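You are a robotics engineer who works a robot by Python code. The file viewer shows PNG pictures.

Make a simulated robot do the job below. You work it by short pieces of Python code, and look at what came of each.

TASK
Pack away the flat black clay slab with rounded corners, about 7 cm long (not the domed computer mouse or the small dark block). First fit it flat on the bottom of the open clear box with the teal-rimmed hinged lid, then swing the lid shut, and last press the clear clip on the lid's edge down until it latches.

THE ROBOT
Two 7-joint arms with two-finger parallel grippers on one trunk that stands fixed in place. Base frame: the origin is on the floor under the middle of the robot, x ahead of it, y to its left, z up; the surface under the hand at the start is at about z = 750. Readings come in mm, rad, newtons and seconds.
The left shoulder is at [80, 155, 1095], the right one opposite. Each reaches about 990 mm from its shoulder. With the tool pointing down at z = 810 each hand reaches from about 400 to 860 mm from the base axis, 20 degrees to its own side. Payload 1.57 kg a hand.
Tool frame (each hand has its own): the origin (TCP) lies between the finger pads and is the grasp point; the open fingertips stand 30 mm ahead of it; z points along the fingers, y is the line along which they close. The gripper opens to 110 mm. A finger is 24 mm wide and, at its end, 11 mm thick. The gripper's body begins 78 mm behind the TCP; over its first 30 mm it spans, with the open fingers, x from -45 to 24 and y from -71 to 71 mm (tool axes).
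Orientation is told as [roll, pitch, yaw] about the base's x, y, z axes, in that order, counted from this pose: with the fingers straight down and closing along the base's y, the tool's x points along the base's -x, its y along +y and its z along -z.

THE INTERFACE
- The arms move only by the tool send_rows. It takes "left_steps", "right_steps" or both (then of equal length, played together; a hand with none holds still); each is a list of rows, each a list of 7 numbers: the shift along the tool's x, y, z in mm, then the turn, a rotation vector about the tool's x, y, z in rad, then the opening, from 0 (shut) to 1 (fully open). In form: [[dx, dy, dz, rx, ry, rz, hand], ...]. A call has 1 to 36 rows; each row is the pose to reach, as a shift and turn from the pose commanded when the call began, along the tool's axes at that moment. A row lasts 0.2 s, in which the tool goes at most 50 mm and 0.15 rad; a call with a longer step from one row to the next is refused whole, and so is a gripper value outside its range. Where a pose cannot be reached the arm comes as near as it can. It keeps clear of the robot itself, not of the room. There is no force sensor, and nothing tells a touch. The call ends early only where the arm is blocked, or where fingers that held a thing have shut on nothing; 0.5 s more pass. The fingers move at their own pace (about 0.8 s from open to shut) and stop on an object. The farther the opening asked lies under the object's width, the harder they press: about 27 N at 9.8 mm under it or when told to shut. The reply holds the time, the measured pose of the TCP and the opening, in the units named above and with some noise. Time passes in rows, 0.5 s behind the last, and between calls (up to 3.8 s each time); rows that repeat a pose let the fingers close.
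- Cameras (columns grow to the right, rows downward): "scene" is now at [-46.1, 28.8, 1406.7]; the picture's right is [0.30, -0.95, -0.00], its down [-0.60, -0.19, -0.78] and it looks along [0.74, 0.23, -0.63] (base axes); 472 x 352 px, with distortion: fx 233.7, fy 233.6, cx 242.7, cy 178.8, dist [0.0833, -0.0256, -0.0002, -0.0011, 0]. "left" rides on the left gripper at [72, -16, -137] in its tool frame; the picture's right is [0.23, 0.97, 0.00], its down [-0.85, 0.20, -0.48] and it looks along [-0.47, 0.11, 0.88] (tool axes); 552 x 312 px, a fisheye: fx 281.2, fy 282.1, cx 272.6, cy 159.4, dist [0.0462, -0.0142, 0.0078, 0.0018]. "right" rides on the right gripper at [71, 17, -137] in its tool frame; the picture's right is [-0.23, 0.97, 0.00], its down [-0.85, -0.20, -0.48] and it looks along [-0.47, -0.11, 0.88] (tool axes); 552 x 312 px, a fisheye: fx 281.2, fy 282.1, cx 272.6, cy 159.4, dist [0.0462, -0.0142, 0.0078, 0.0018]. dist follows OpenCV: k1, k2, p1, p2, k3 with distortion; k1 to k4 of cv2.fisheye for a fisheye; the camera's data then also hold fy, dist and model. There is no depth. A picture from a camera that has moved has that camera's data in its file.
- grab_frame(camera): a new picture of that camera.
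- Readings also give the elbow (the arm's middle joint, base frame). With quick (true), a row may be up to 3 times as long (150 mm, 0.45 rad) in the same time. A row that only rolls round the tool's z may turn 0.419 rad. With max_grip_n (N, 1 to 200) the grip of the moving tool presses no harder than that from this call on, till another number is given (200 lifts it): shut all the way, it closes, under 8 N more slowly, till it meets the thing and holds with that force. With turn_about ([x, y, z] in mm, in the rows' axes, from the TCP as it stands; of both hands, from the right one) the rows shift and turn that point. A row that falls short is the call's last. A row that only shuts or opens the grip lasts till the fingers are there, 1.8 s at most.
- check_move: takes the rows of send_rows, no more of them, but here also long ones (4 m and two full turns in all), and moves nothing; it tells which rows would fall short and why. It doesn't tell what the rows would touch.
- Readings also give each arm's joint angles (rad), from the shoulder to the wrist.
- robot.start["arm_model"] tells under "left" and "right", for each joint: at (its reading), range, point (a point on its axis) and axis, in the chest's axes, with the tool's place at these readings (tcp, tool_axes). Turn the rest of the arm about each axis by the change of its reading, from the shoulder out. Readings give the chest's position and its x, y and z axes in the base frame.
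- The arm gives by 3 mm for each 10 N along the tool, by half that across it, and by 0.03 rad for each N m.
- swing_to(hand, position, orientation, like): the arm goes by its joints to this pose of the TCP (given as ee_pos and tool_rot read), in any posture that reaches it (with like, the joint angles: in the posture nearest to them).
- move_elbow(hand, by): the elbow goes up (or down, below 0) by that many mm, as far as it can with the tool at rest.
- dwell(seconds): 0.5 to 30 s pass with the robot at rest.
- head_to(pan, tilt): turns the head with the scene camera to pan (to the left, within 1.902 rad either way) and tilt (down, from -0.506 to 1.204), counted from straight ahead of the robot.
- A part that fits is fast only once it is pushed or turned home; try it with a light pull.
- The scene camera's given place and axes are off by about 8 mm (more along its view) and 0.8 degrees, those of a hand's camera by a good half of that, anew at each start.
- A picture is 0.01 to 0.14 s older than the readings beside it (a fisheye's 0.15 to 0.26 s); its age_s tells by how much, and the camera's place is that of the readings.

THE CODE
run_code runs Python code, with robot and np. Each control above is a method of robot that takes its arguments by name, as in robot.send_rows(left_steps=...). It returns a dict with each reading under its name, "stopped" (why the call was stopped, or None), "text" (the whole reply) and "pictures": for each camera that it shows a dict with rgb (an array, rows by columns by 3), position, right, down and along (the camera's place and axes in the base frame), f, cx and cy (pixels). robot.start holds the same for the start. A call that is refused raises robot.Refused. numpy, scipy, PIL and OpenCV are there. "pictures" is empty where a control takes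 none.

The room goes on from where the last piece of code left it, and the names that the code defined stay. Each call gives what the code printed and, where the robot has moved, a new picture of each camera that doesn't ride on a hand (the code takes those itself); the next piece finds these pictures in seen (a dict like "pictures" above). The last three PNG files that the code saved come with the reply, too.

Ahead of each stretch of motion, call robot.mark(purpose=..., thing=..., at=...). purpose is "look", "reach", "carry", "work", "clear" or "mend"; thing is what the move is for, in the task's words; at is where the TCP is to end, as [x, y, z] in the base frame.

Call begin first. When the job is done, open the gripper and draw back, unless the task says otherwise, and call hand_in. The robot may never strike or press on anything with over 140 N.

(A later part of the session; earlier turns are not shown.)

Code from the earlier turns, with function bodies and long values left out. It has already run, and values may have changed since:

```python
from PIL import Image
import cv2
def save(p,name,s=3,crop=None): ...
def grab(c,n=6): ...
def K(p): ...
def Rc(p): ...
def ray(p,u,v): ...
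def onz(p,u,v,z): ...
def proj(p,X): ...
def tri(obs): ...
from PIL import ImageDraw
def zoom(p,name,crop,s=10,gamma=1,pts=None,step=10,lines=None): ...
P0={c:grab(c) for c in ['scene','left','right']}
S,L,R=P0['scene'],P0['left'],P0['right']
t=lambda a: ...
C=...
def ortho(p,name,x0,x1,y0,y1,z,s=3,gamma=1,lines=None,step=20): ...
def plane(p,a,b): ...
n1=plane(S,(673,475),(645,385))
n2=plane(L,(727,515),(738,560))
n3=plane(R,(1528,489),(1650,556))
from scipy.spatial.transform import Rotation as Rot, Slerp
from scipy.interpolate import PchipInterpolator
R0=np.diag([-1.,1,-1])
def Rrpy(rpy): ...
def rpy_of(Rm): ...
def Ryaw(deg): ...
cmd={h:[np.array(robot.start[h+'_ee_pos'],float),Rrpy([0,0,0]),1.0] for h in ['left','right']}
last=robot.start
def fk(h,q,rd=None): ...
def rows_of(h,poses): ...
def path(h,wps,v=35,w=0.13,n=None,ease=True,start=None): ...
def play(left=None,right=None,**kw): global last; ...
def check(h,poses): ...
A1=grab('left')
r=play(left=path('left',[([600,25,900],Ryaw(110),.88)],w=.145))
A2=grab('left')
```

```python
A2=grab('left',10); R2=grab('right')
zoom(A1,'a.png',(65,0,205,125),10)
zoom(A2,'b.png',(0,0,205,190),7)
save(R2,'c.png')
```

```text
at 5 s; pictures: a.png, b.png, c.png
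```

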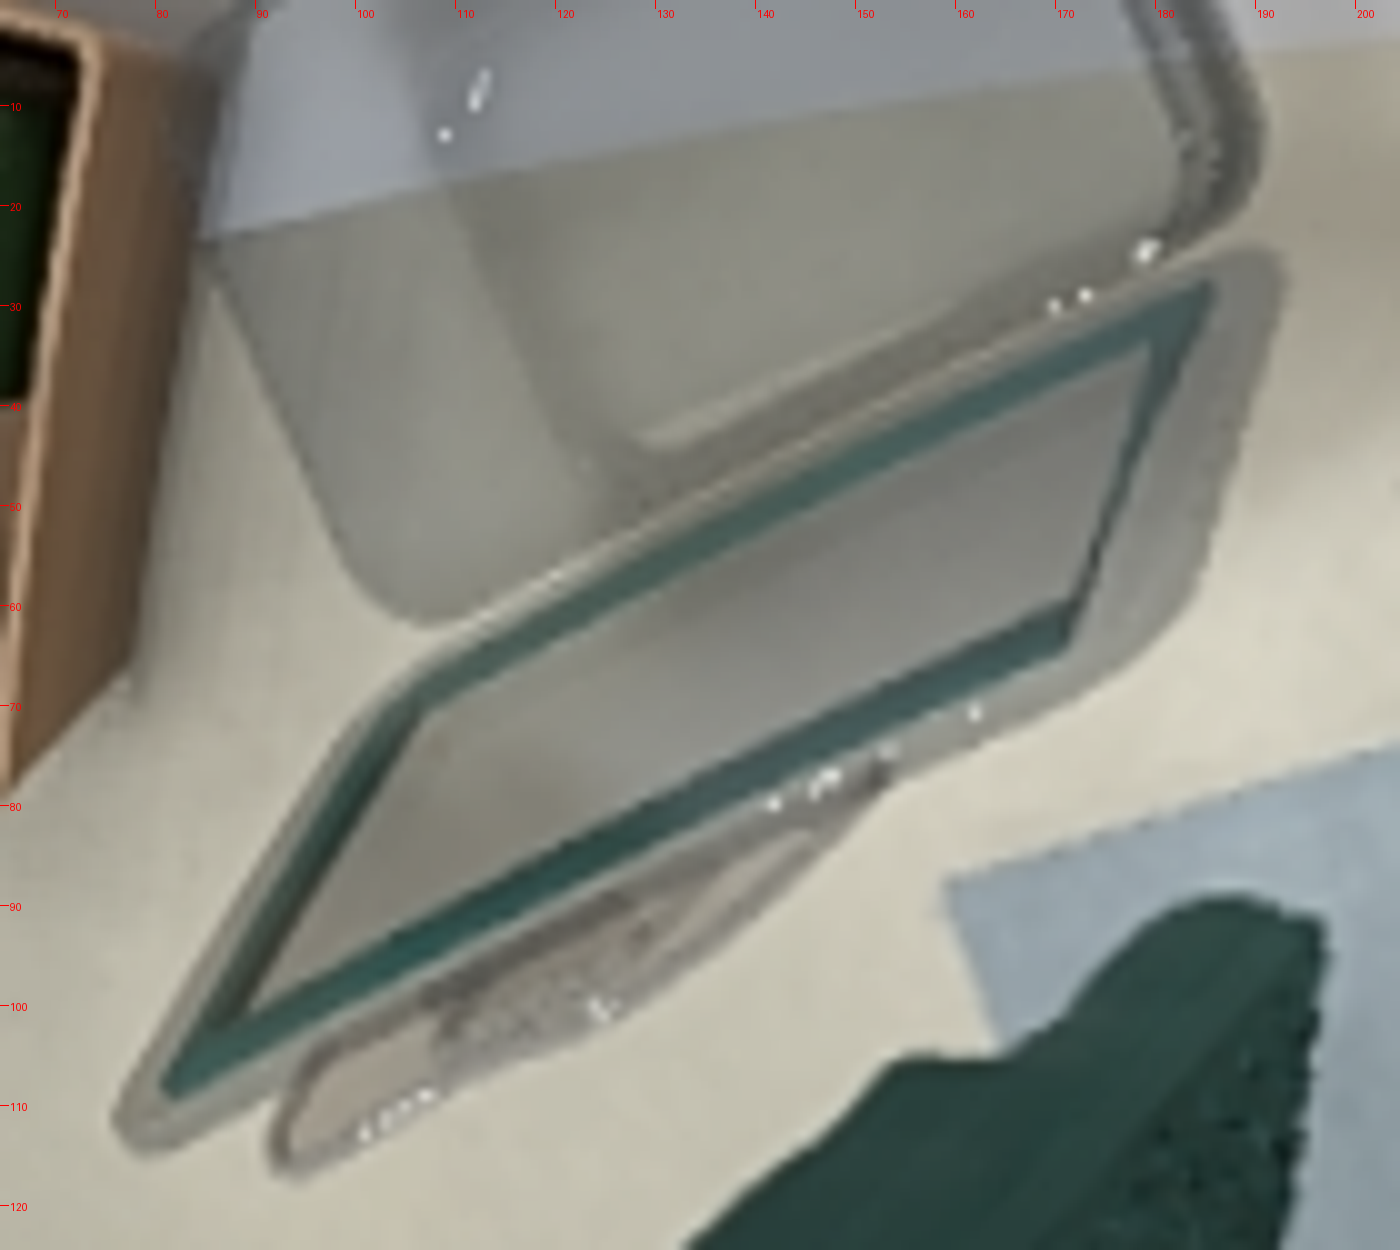

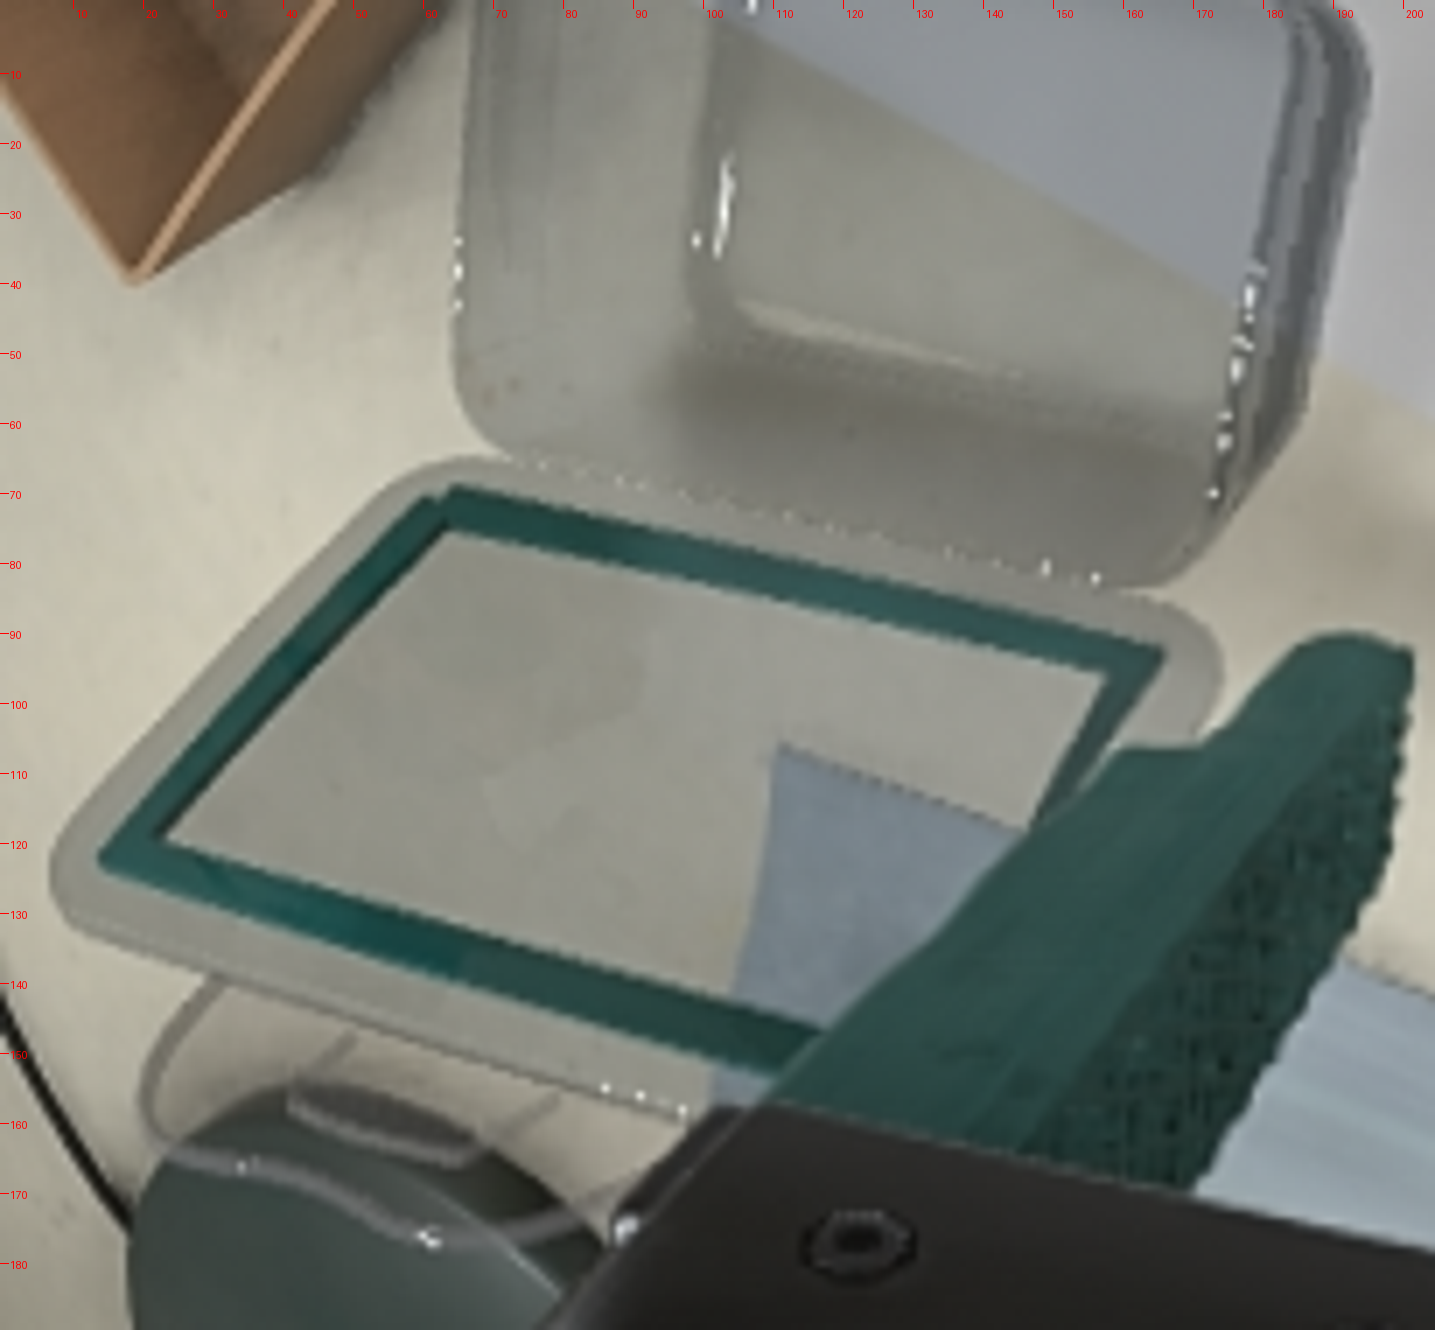

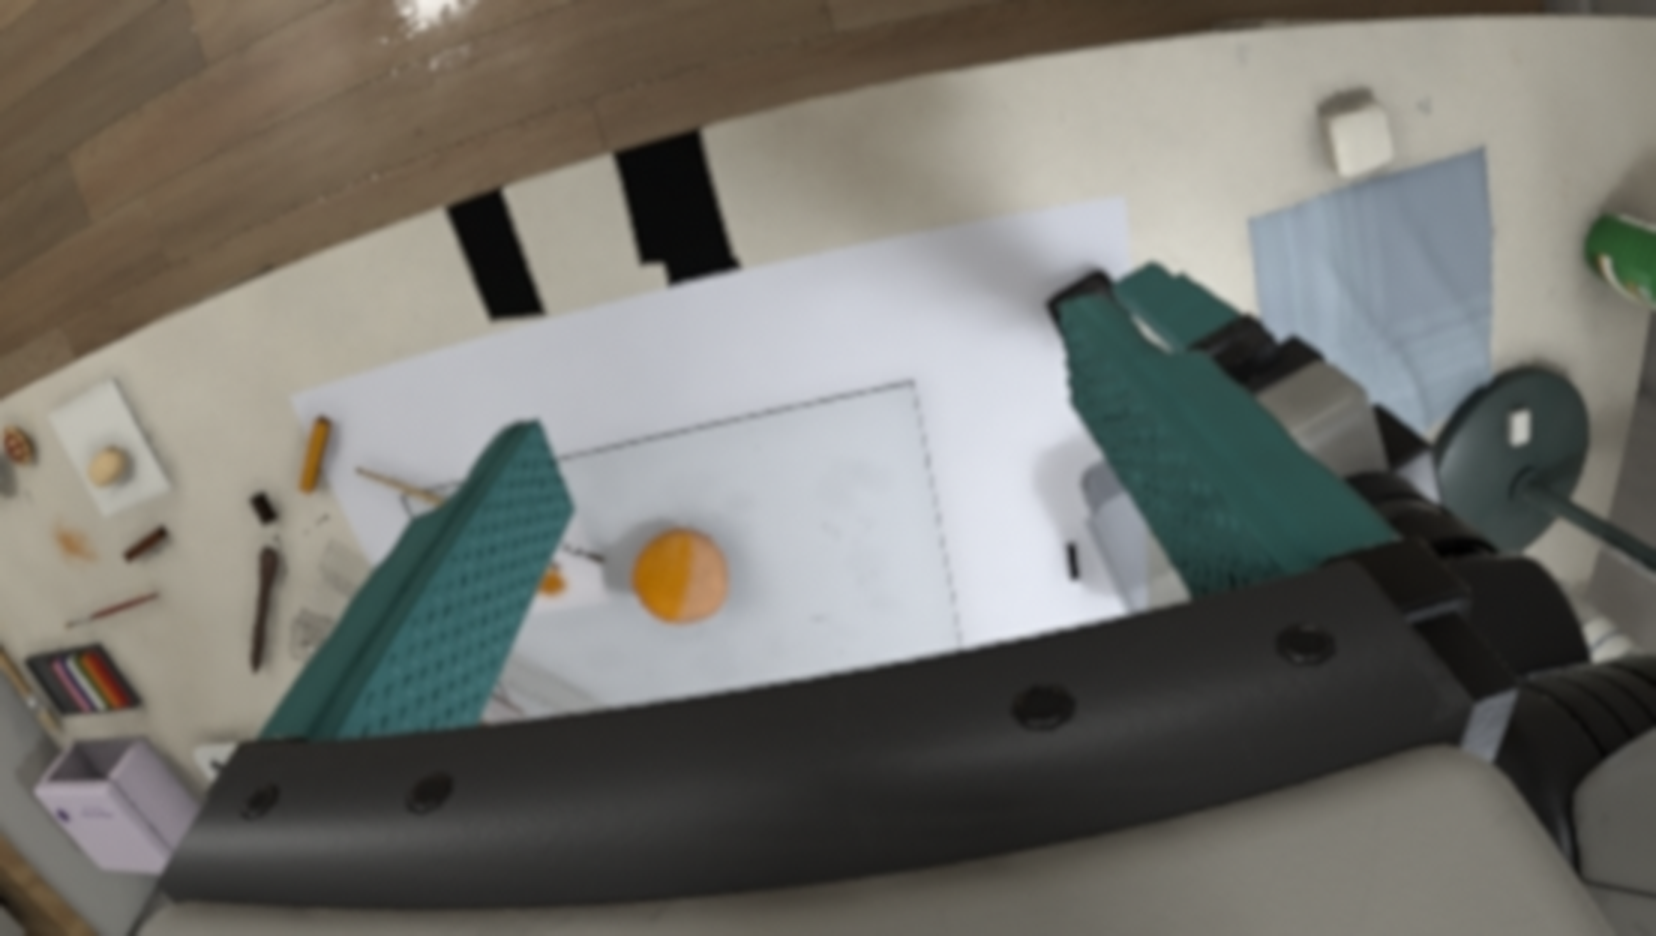

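```python
from scipy.optimize import least_squares
V={'S':(S,'scene'),'L':(L,'left'),'R':(R,'right'),'A1':(A1,'left'),'A2':(A2,'left')}
OB={'cloth1':{'S':t((795,637)),'L':t((418,86)),'R':t((1248,218)),'A1':t((881,181)),'A2':t((760,492))},
'cloth2':{'S':t((644,620)),'L':t((737,87)),'R':t((1483,147)),'A1':t((933,547))},
'cloth3':{'S':t((804,541)),'A1':(158.3,87.5),'A2':(110.8,105.4)},
'paper':{'S':t((856,668)),'L':t((310,31)),'R':t((1122,198)),'A2':t((927,377))},
'glass1':{'S':t((986,638)),'L':t((135,152)),'R':t((911,381))},
'glass2':{'S':t((990,513)),'L':t((167,489))},
'tray':{'A1':t((190,240)),'A2':(18.5,40),'S':(282.5,157.3)},
'stain':{'L':t((659,18)),'A1':t((993,459)),'R':t((1423,104))},
'switch':{'S':t((676,505)),'L':t((710,436)),'R':t((1519,427))},
'block':{'L':(78,125),'R':(356.5,186.5)},
'g1':{'A1':(107,71),'A2':(63.7,75.3)},'g2':{'A1':(179.3,33.8),'A2':(157.5,95.7)},'g3':{'A1':(89.5,100.8),'A2':(23.3,119)},
'g2o':{'A1':(186,27.5),'A2':(166.2,92.3),'L':(95,95.8)},'g3o':{'A1':(80.5,108.5),'A2':(13.3,122.3)},
'g4o':{'A1':(171.3,64.3),'L':(84,108.5)}}
def corr(p,d):
    q=dict(p); Rm=Rc(p); U,_,Vt=np.linalg.svd(Rm); Rm=U@Vt
    q['position']=p['position']+Rm@d[:3]; Rn=Rm@Rot.from_rotvec(d[3:6]).as_matrix()
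    q['right'],q['down'],q['along']=Rn.T; return q
flat={'cloth1':1.5,'cloth2':1.5,'cloth3':1.5,'paper':.4,'stain':.4}
def bundle(extra=None,verbose=True):
    global CAL,VC,PT,ZT
    cams=['scene','left','right']; vs=list(V); ks=list(OB)
    X0=[tri([(V[v][0],*uv) for v,uv in OB[k].items()])[0] for k in ks]
    x0=np.r_[np.zeros(18+6*len(vs)),750,np.ravel(X0)]
    def unpack(x):
        cal={c:x[6*i:6*i+6]*[1,1,1,.001,.001,.001] for i,c in enumerate(cams)}
        vc={v:corr(corr(V[v][0],cal[V[v][1]]),x[18+6*i:24+6*i]*[1,1,1,.001,.001,.001]) for i,v in enumerate(vs)}
        o=18+6*len(vs); return cal,vc,x[o],dict(zip(ks,x[o+1:].reshape(-1,3)))
    def f(x):
        cal,vc,zt,pt=unpack(x); res=[x[:6]/[6,6,10,10,10,10],x[6:18]/np.tile([3,3,4,7,7,7],2),x[18:18+6*len(vs)]/np.tile([.4,.4,.4,1,1,1],len(vs)),[(zt-750)/6]]
        for v in vs:
            kk=[k for k in ks if v in OB[k]]
            if kk: res.append(((proj(vc[v],[pt[k] for k in kk])-[OB[k][v] for k in kk])/.5).ravel())
        res.append([(pt[k][2]-zt)/s for k,s in flat.items()])
        if extra: res.append(extra(cal))
        return np.concatenate(res)
    sol=least_squares(f,x0,loss='soft_l1',f_scale=2)
    CAL,VC,ZT,PT=unpack(sol.x); sd=np.sqrt(np.diag(np.linalg.inv(sol.jac.T@sol.jac)))
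    print(CAL,'sd',sd[6:12],'zt',ZT,sd[18+6*len(vs)],'cost',sol.cost)
    if verbose:
        for k in ks: print(k,PT[k].round(1),{v:(proj(VC[v],PT[k])[0]-uv).round(1).tolist() for v,uv in OB[k].items()})
bundle()
zoom(A2,'a.png',(150,30,390,190),6,gamma=.7)
ortho(VC['A2'],'b.png',540,660,-30,80,ZT+10,s=8,gamma=.6,step=10)
ortho(VC['L'],'c.png',540,660,-30,80,ZT+10,s=8,gamma=.6,step=10)
```

```text
{'scene': array([ 2.74 ,  2.367, 14.532, -0.004,  0.01 ,  0.003]), 'left': array([ 1.354,  7.67 , -4.849, -0.006,  0.002, -0.011]), 'right': array([ 2.167, -1.101,  5.711,  0.001,  0.   , -0.004])} sd [1.705 2.689 2.907 4.585 3.414 4.524] zt 748.5289616691839 3.5276527994810456 cost 25.064928926428163
cloth1 [562.9 122.8 748.4] {'S': [-0.0, -0.0], 'L': [0.3, -0.6], 'R': [-0.6, 0.3], 'A1': [-0.6, -0.2], 'A2': [-0.0, 0.7]}
cloth2 [533.8 312.  749.3] {'S': [0.2, 0.1], 'L': [0.0, 0.1], 'R': [-0.2, -0.3], 'A1': [-0.2, 0.1]}
cloth3 [751.5 151.3 748.3] {'S': [0.1, -0.1], 'A1': [-0.2, 0.0], 'A2': [0.1, 0.1]}
paper [537.6  43.3 748.6] {'S': [-0.1, -0.5], 'L': [0.2, -0.0], 'R': [0.4, -0.5], 'A2': [0.1, -0.5]}
glass1 [ 627.  -101.6  749.7] {'S': [-0.1, 0.5], 'L': [-0.2, -0.1], 'R': [0.1, 0.3]}
glass2 [ 902.3 -103.8  746.2] {'S': [0.0, -0.0], 'L': [0.0, -0.0]}
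tray [876.6 113.3 794.9] {'A1': [0.2, -0.1], 'A2': [-0.1, -0.1], 'S': [-0.2, -0.2]}
stain [504.2 260.7 748.4] {'L': [-0.1, 0.1], 'A1': [0.6, 0.1], 'R': [0.1, 0.6]}
switch [732.7 339.7 784.4] {'S': [0.3, 0.2], 'L': [0.0, 0.1], 'R': [0.1, -0.1]}
block [781.3 -13.8 751.8] {'L': [-0.1, 0.2], 'R': [-0.0, -0.2]}
g1 [787.3 109.  813.8] {'A1': [0.0, -0.0], 'A2': [-0.0, -0.0]}
g2 [688.3  77.6 812.2] {'A1': [0.6, -0.2], 'A2': [-0.5, -0.1]}
g3 [777.7 127.7 875.8] {'A1': [-1.5, 0.2], 'A2': [1.0, 0.1]}
g2o [682.4  71.8 808.4] {'A1': [-0.5, 0.2], 'A2': [0.3, 0.0], 'L': [-0.0, -0.2]}
g3o [786.  133.4 880.8] {'A1': [0.1, -0.0], 'A2': [-0.1, -0.0]}
g4o [675.1 100.1 884.1] {'A1': [0.2, -0.0], 'L': [-0.0, 0.3]}
at 5 s; pictures: a.png, b.png, c.png
```

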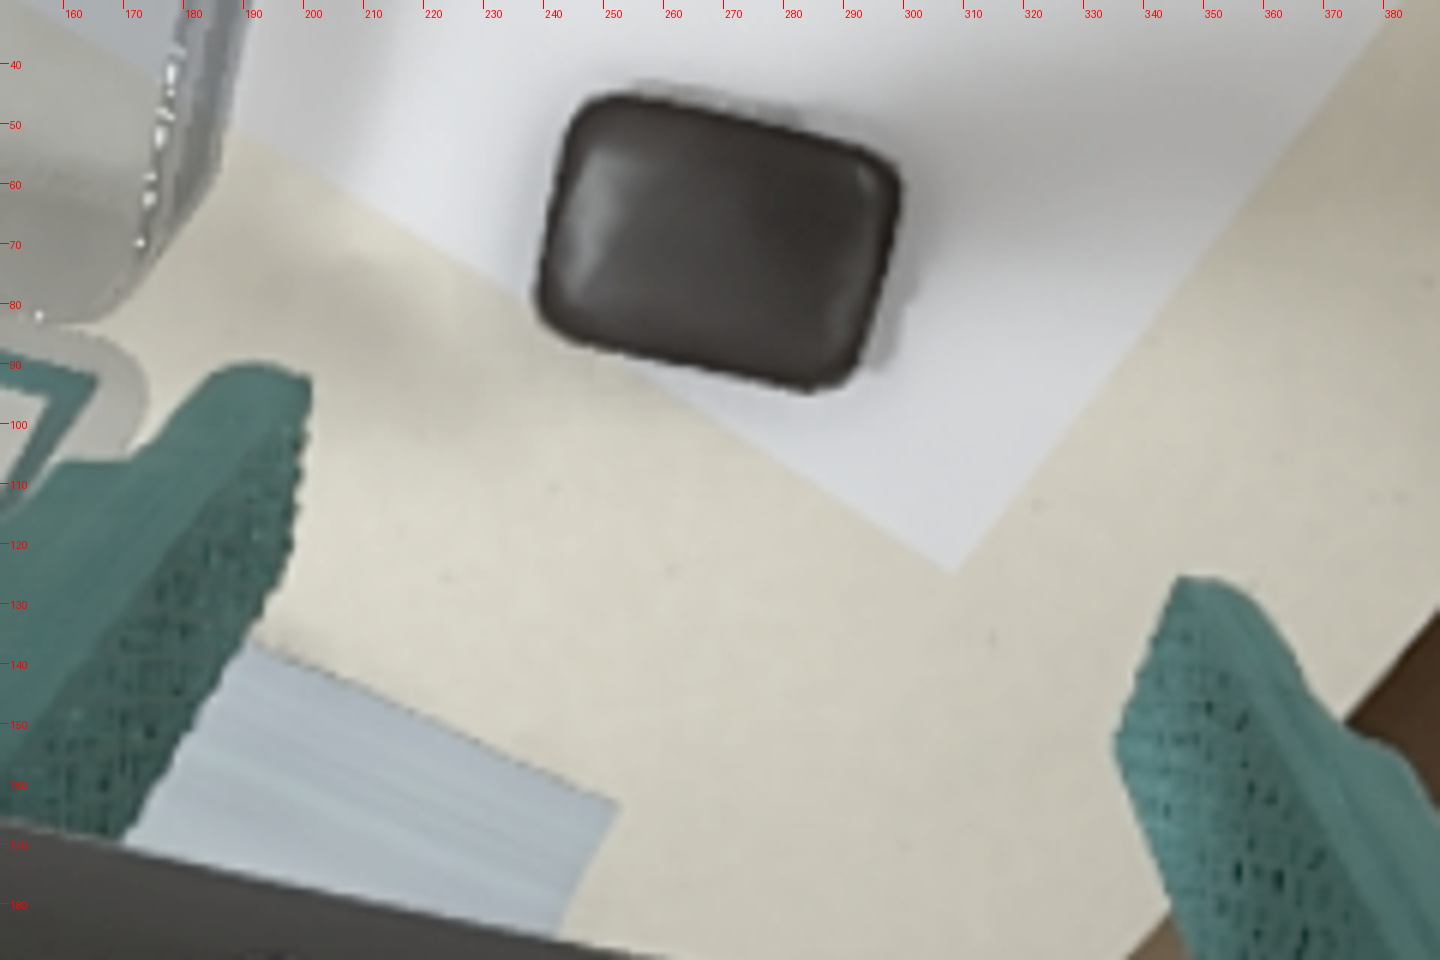

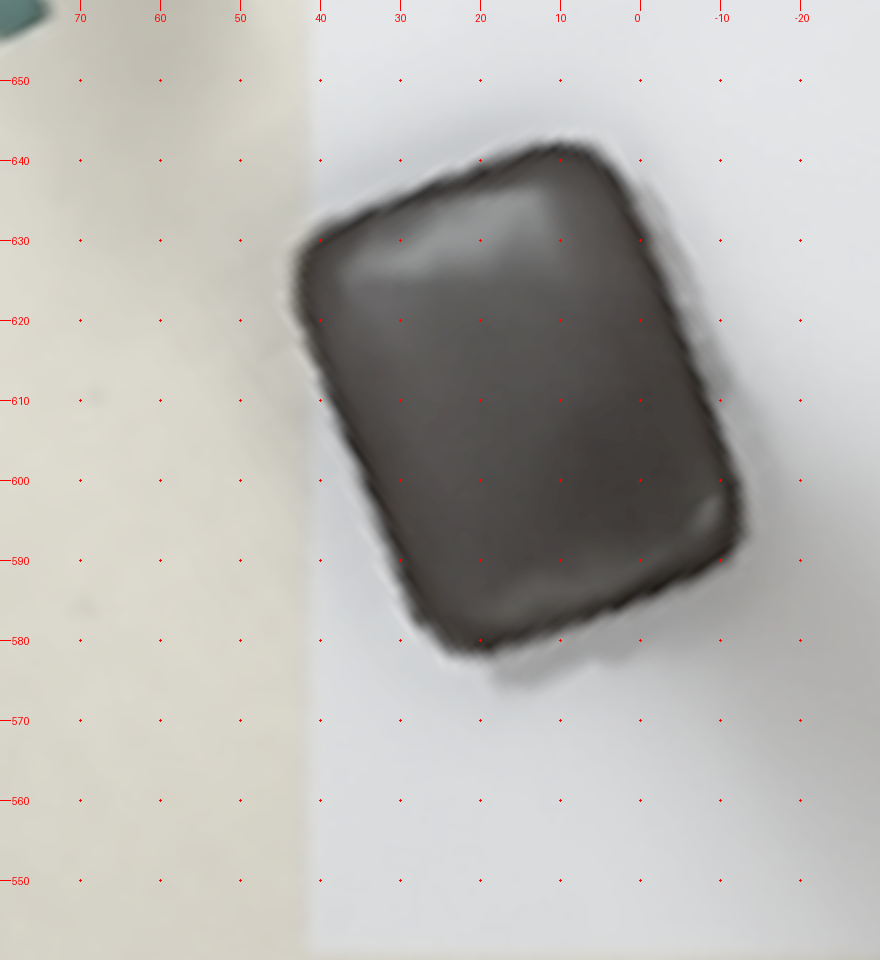

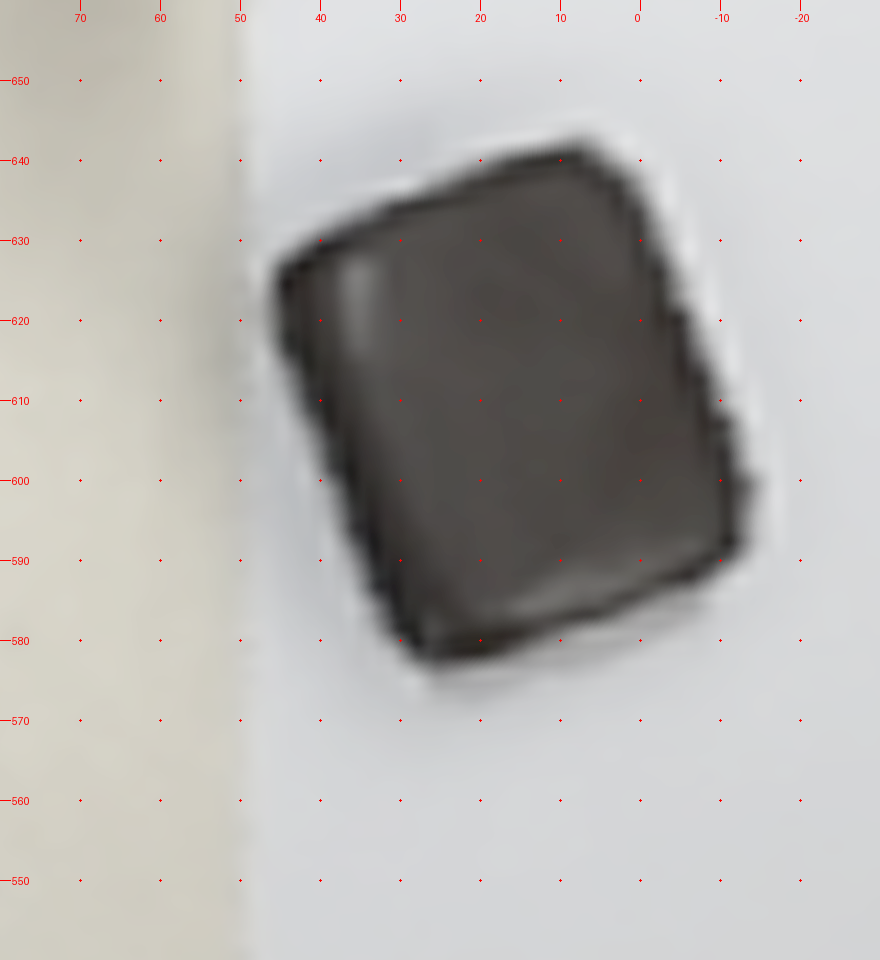

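```python
def toolcam(d):
    p=dict(A2); p.update(position=np.array([72.,-16,-137]))
    # exact mount from readings
    Ra=Rrpy(robot.start['left_tool_rot']); 
    p['position']=Ra.T@(L['position']-robot.start['left_ee_pos']); p['right'],p['down'],p['along']=(Ra.T@Rc(L)).T
    return corr(p,d)
def onplane(p,u,v,n,c):
    d=ray(p,u,v);n=np.array(n,float); return p['position']+d*(c-n@p['position'])/(n@d)
for d in (np.zeros(6),CAL['left']):
    tc=toolcam(d); print(tc['position'])
    for uv,y in (((201.3,92.3),-48.4),((198,121),-48.4),((345.7,125.5),48.4),((335,153),48.4)):
        print(onplane(tc,*uv,[0,1,0],y),onplane(tc,*uv,[0,0,1],30))
    for a in ((367,533),(586,583),(1118,680),(1283,703)): print('screw',onplane(tc,*t(a),[0,0,1],-70))
ortho(VC['A2'],'a.png',660,840,-20,140,804,s=6,gamma=1.3,step=10)
ortho(VC['L'],'b.png',660,840,-20,140,804,s=6,gamma=1.3,step=10)
ortho(VC['A1'],'c.png',660,840,-20,140,804,s=6,gamma=1.3,step=10)
```

```text
[  71.054  -17.257 -136.064]
[ 22.145 -48.4    18.042] [ 18.35  -50.816  30.   ]
[  3.702 -48.4    19.262] [ -0.954 -50.553  30.   ]
[12.366 48.4   45.527] [17.384 42.786 30.   ]
[-10.891  48.4    47.178] [-3.209 42.245 30.   ]
screw [ 19.43  -52.807 -70.   ]
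screw [ 19.348 -29.193 -70.   ]
screw [ 18.974  27.872 -70.   ]
screw [ 18.771  51.296 -70.   ]
[  67.066  -14.923 -143.99 ]
[ 12.804 -48.4    22.212] [ 10.261 -49.969  30.   ]
[ -7.606 -48.4    24.452] [-10.065 -49.503  30.   ]
[10.236 48.4   30.364] [10.355 48.268 30.   ]
[-11.839  48.4    31.17 ] [-11.312  47.977  30.   ]
screw [  8.015 -54.529 -70.   ]
screw [  8.251 -27.911 -70.   ]
screw [  8.621  36.242 -70.   ]
screw [  8.716  62.503 -70.   ]
at 5 s; pictures: a.png, b.png, c.png
```

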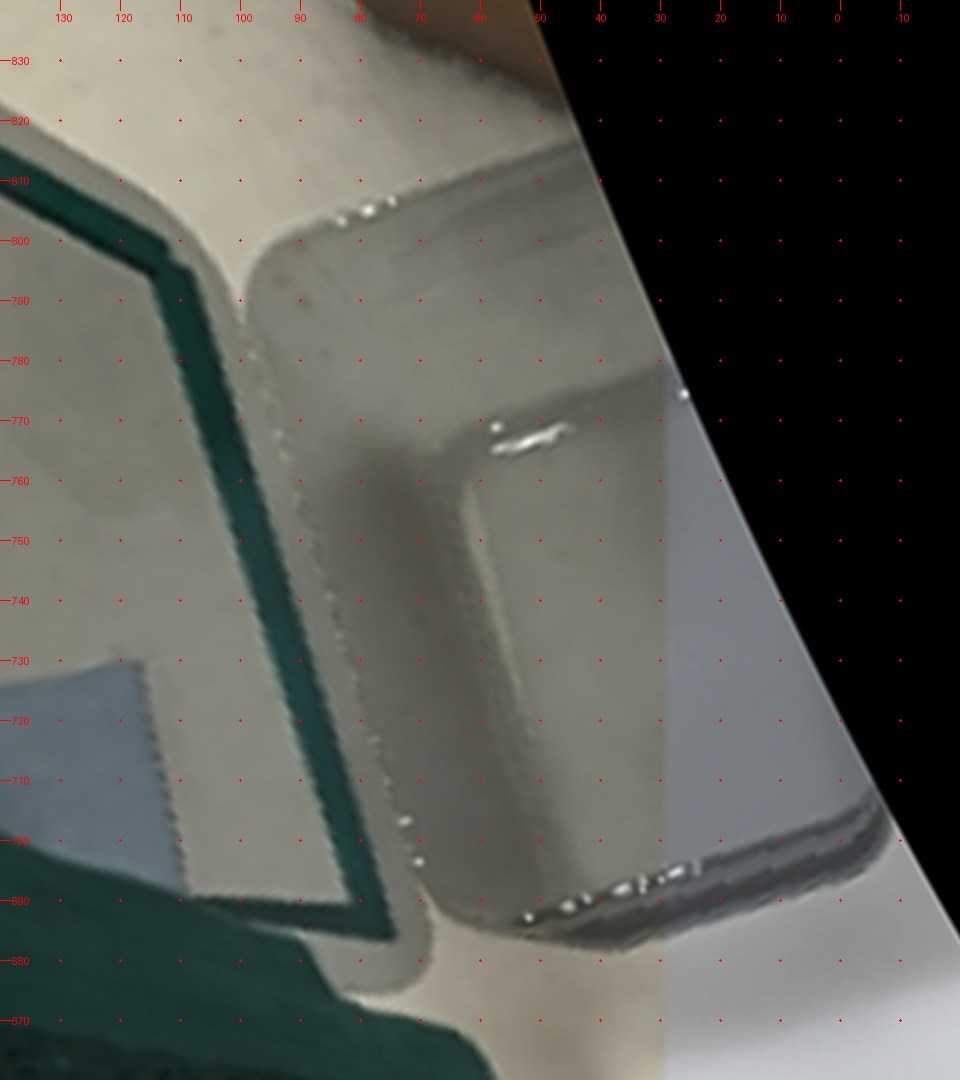

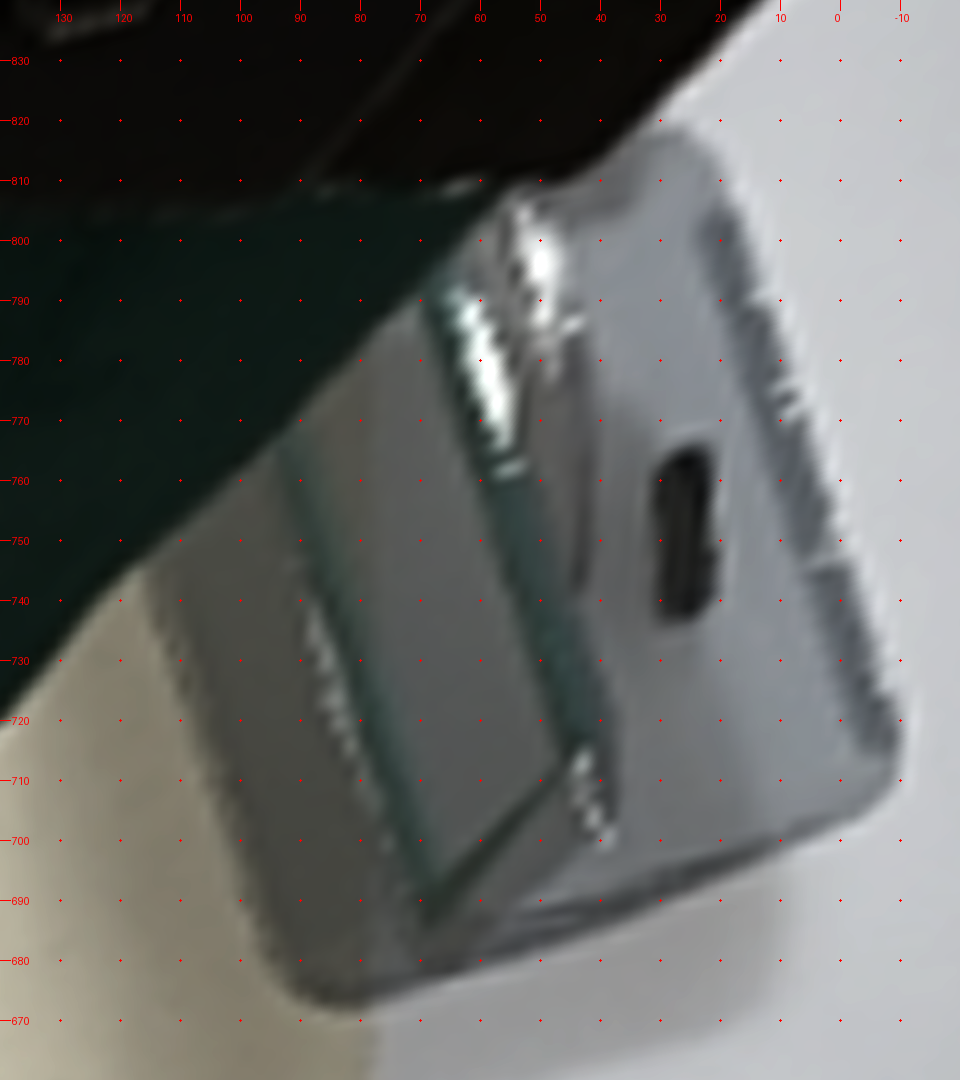

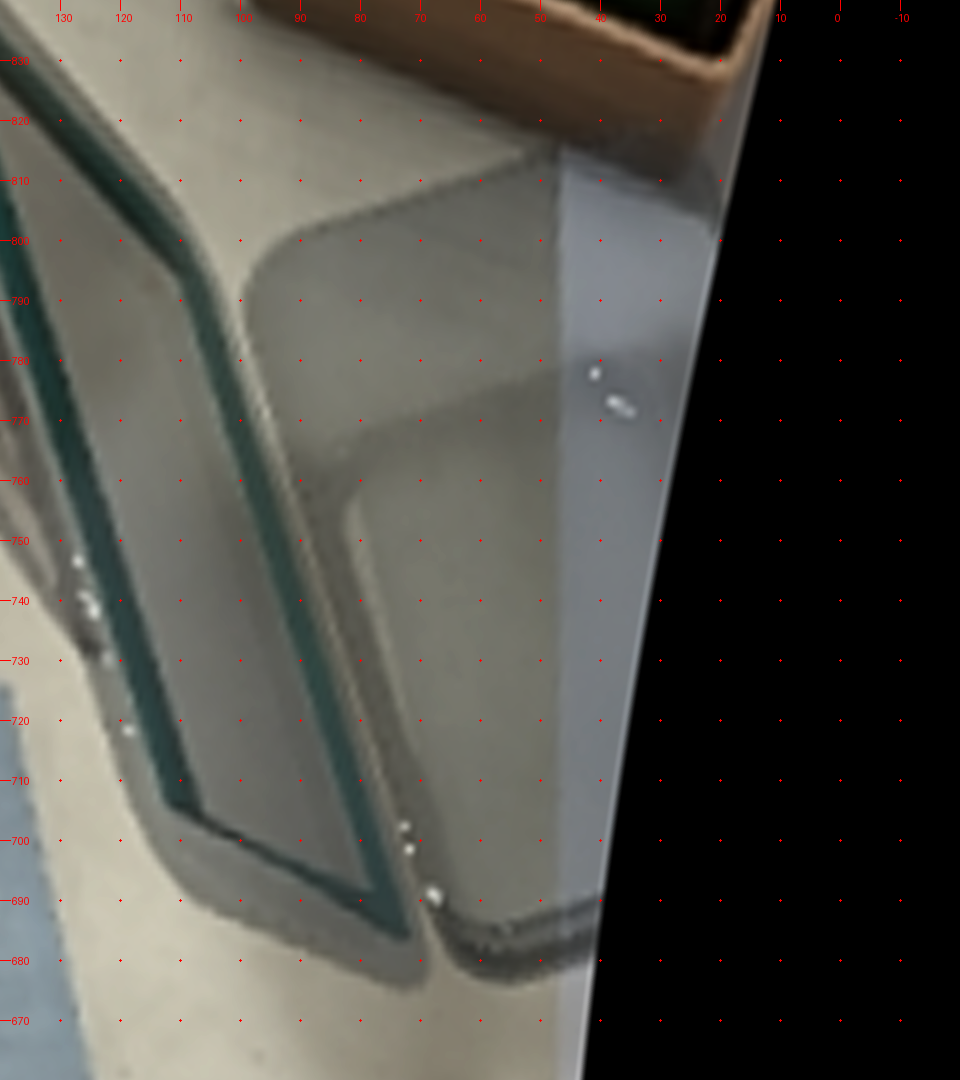

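```python
def fing(cal):
    tc=toolcam(cal['left'])
    a=[onplane(tc,*uv,[0,0,1],30) for uv in ((201.3,92.3),(198,121),(345.7,125.5),(335,153))]
    return [np.mean([q[0] for q in a])/.8,np.mean([q[1] for q in a])/.5,((a[2][1]+a[3][1]-a[0][1]-a[1][1])/2-97.3)/1.]
bundle(fing,False)
tc=toolcam(CAL['left'])
for uv in ((184,92),(172,106),(158.5,106.5),(148,117),(133,134),(108,157)):
    print(uv,onplane(tc,*uv,[1,0,0],12),onplane(tc,*uv,[1,0,0],9))
def slabpts(x):
    cx,cy,yaw,a,b,h,r,e=x; out=[]
    for ph in np.linspace(-np.pi/2,np.pi/2,8):
        z=ZT+h/2+np.sign(ph)*(h/2-e)+e*np.sin(ph); rr=r-e+e*np.cos(ph)
        for th in np.linspace(0,2*np.pi,32,endpoint=False)+.098:
            px=np.sign(np.cos(th))*(a/2-r)+rr*np.cos(th);py=np.sign(np.sin(th))*(b/2-r)+rr*np.sin(th)
            out.append([cx+px*np.cos(yaw)-py*np.sin(yaw),cy+px*np.sin(yaw)+py*np.cos(yaw),z])
    return np.array(out)
D=np.array([[np.cos(a),np.sin(a)] for a in np.linspace(0,2*np.pi,48,endpoint=False)])
def sil(p,seed,th):
    g=cv2.resize(p['rgb'].mean(2).astype(np.float32),None,fx=6,fy=6,interpolation=cv2.INTER_LINEAR)
    n,lab=cv2.connectedComponents((g<th).astype(np.uint8)); v,u=np.nonzero(lab==lab[int(seed[1]*6),int(seed[0]*6)])
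    return ((np.c_[u,v]+.5)/6-.5)
sup={v:(sil(VC[v],s,100)@D.T).max(0) for v,s in (('S',(296,208)),('L',(86,47)),('A2',(275,68)))}
sol=least_squares(lambda x:np.concatenate([(proj(VC[v],slabpts(x))@D.T).max(0)-sup[v] for v in sup]+[[(x[7]-4)/2]]),[610,15,.36,58,44,14,8,4])
print(sol.x,np.degrees(sol.x[2]),np.std(sol.fun))
for k in ['g1','g2','g2o','g3o','g4o']: print(k,PT[k])
print('cliptip',tri([(VC['A1'],125,101),(VC['A2'],61,176.5)]),'clipcorner',tri([(VC['A1'],92.5,116),(VC['A2'],20.5,161.5)]))
```

```text
{'scene': array([ 2.423,  2.872, 13.428, -0.004,  0.01 ,  0.004]), 'left': array([ 2.253,  7.776, -4.235, -0.004,  0.001, -0.01 ]), 'right': array([ 1.918, -1.513,  5.721,  0.002, -0.   , -0.003])} sd [0.833 1.051 1.543 3.613 3.04  3.565] zt 747.3319353107955 2.0686954001697004 cost 25.317552305327364
(184, 92) [ 12.    -57.74   19.266] [  9.    -60.133  28.162]
(172, 106) [ 12.    -56.362  -7.035] [  9.    -58.679   0.423]
(158.5, 106.5) [ 12.    -62.381 -11.324] [  9.    -65.028  -4.1  ]
(148, 117) [ 12.    -61.849 -26.348] [  9.    -64.467 -19.945]
(133, 134) [ 12.    -60.615 -45.302] [  9.    -63.165 -39.935]
(108, 157) [ 12.    -61.254 -65.368] [  9.    -63.839 -61.098]
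[609.047  14.791   0.374  59.691  45.056  13.098  10.13    4.921] 21.429175090986515 0.3520666912354897
g1 [787.122 108.95  812.688]
g2 [687.855  77.511 811.062]
g2o [681.954  71.734 807.259]
g3o [785.853 133.394 879.849]
g4o [674.617 100.257 883.157]
cliptip (array([710.983, 122.596, 909.117]), [array([ 0.8, -0.2]), array([-1. , -0.1])]) clipcorner (array([748.701, 133.057, 909.965]), [array([ 0.4, -0.1]), array([-0.5, -0.1])])
at 5 s; pictures: none, as the robot has not moved
```

```python
OFF=np.array([-1,-.7,1.8])
robot.mark(purpose='reach',thing='flat black clay slab',at=[609,15,782])
r=play(left=path('left',[(np.array([608,16,830])-OFF,Ryaw(111.4),.76),(np.array([609,14.8,781.7])-OFF,Ryaw(111.4),.73)],v=28))
A3=grab('left'); save(A3,'a.png')
c3=corr(A3,CAL['left'])
h=cv2.convexHull(proj(c3,slabpts(sol.x)).astype(np.float32))[:,0]
zoom(A3,'b.png',(170,50,380,200),6,gamma=.7,lines=[np.vstack([h,h[:1]])])
```

```text
left cmd [610.   15.5 779.9] [0.    0.    1.944] meas [610.4, 14.1, 781.2] [-0.001, -0.001, 1.941] w 80.0 q [-0.457, 0.976, -0.305, 1.696, 0.183, 0.539, 2.056] elbow [395.9, 45.1, 1305.2]
at 7 s; pictures: scene, a.png, b.png
```

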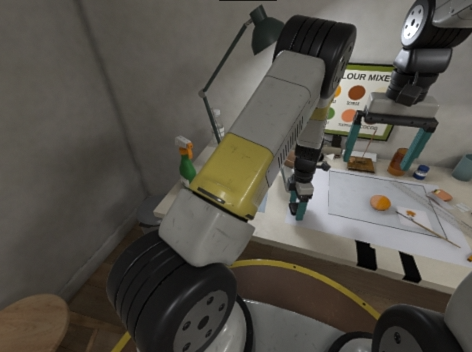

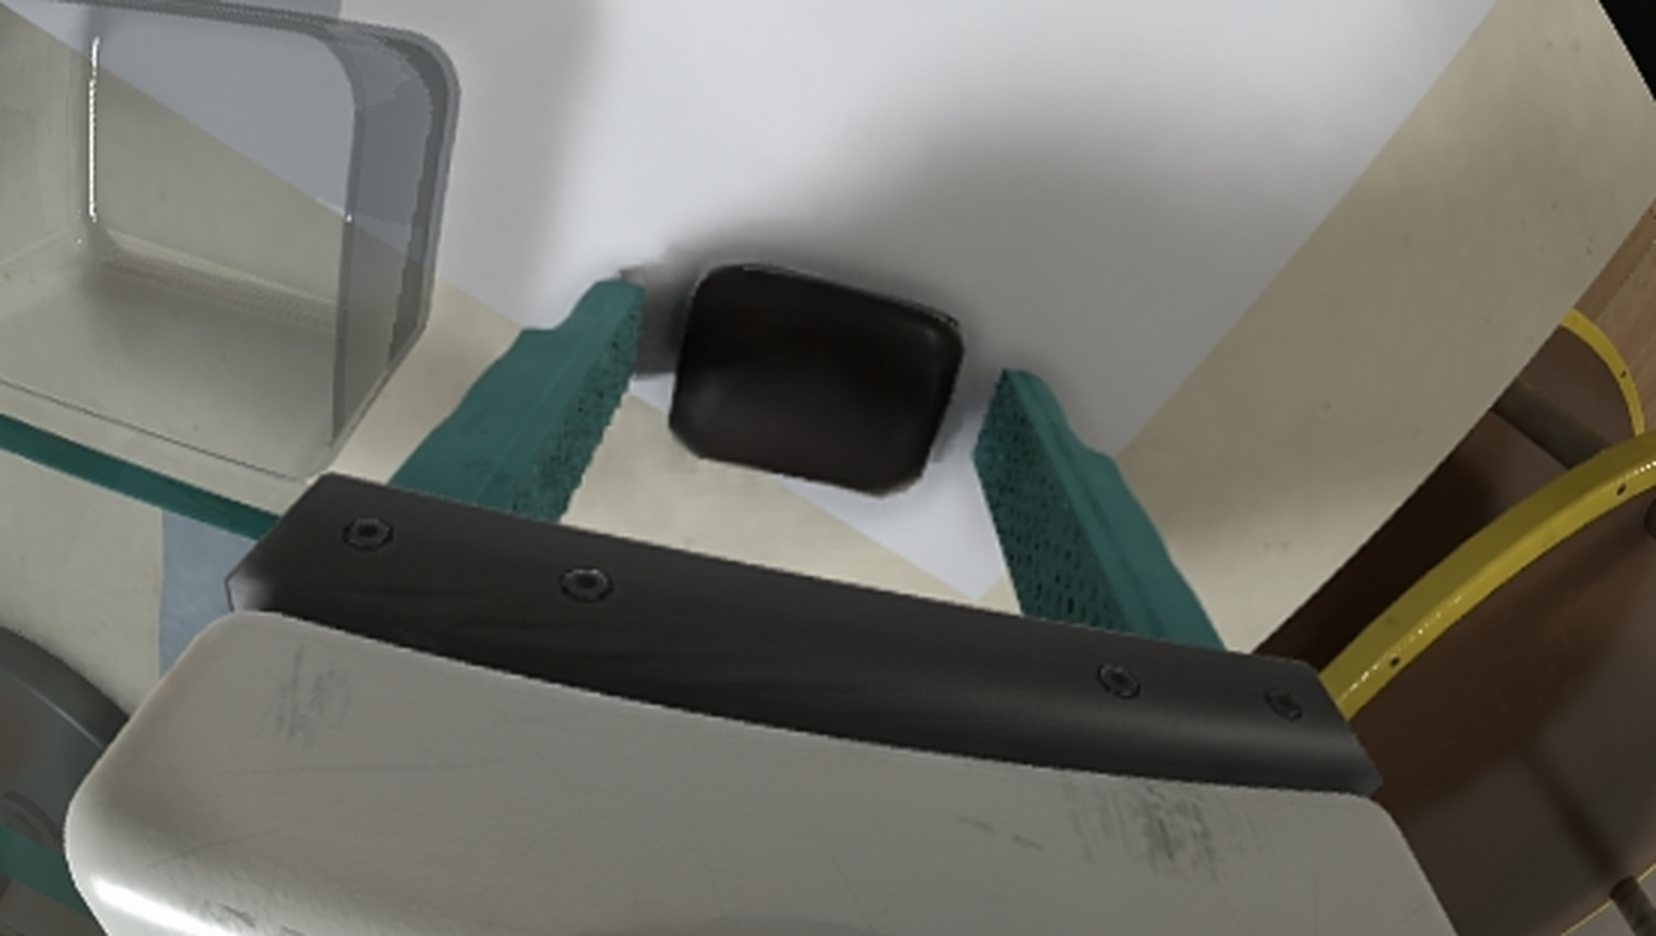

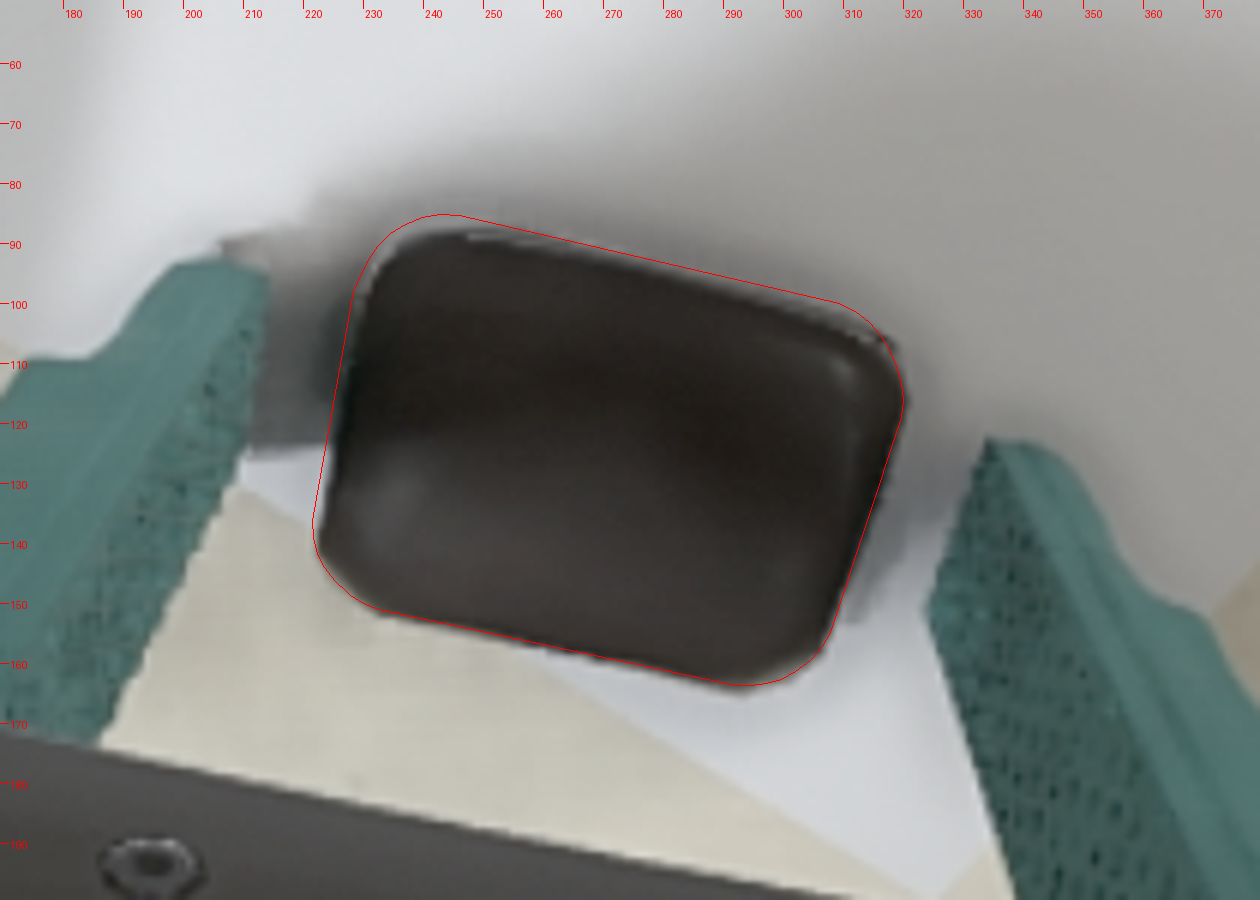

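```python
r=play(left=[[cmd['left'][0],cmd['left'][1],0.]],max_grip_n=15)
A4=grab('left')
assert 50<r['left_width']<64
robot.mark(purpose='carry',thing='flat black clay slab',at=[751,45,784])
r=play(left=path('left',[([614,16,838],Ryaw(111),0),([670,28,858],Ryaw(110),0),([751,45.5,850],Ryaw(108.5),0)],v=32))
A5=grab('left'); save(A4,'a.png'); save(A5,'b.png')
```

```text
left cmd [610.   15.5 779.9] [0.    0.    1.944] meas [610.0, 14.4, 781.3] [0.003, 0.002, 1.942] w 58.4 q [-0.45, 0.974, -0.3, 1.693, 0.187, 0.545, 2.051] elbow [397.4, 47.3, 1306.1]
left cmd [751.   45.5 850. ] [0.    0.    1.894] meas [752.3, 44.5, 850.3] [0.004, 0.0, 1.9] w 58.4 q [-0.302, 1.114, -0.298, 1.068, 0.131, 1.007, 1.991] elbow [433.1, 78.9, 1249.8]
at 11 s; pictures: scene, a.png, b.png
```

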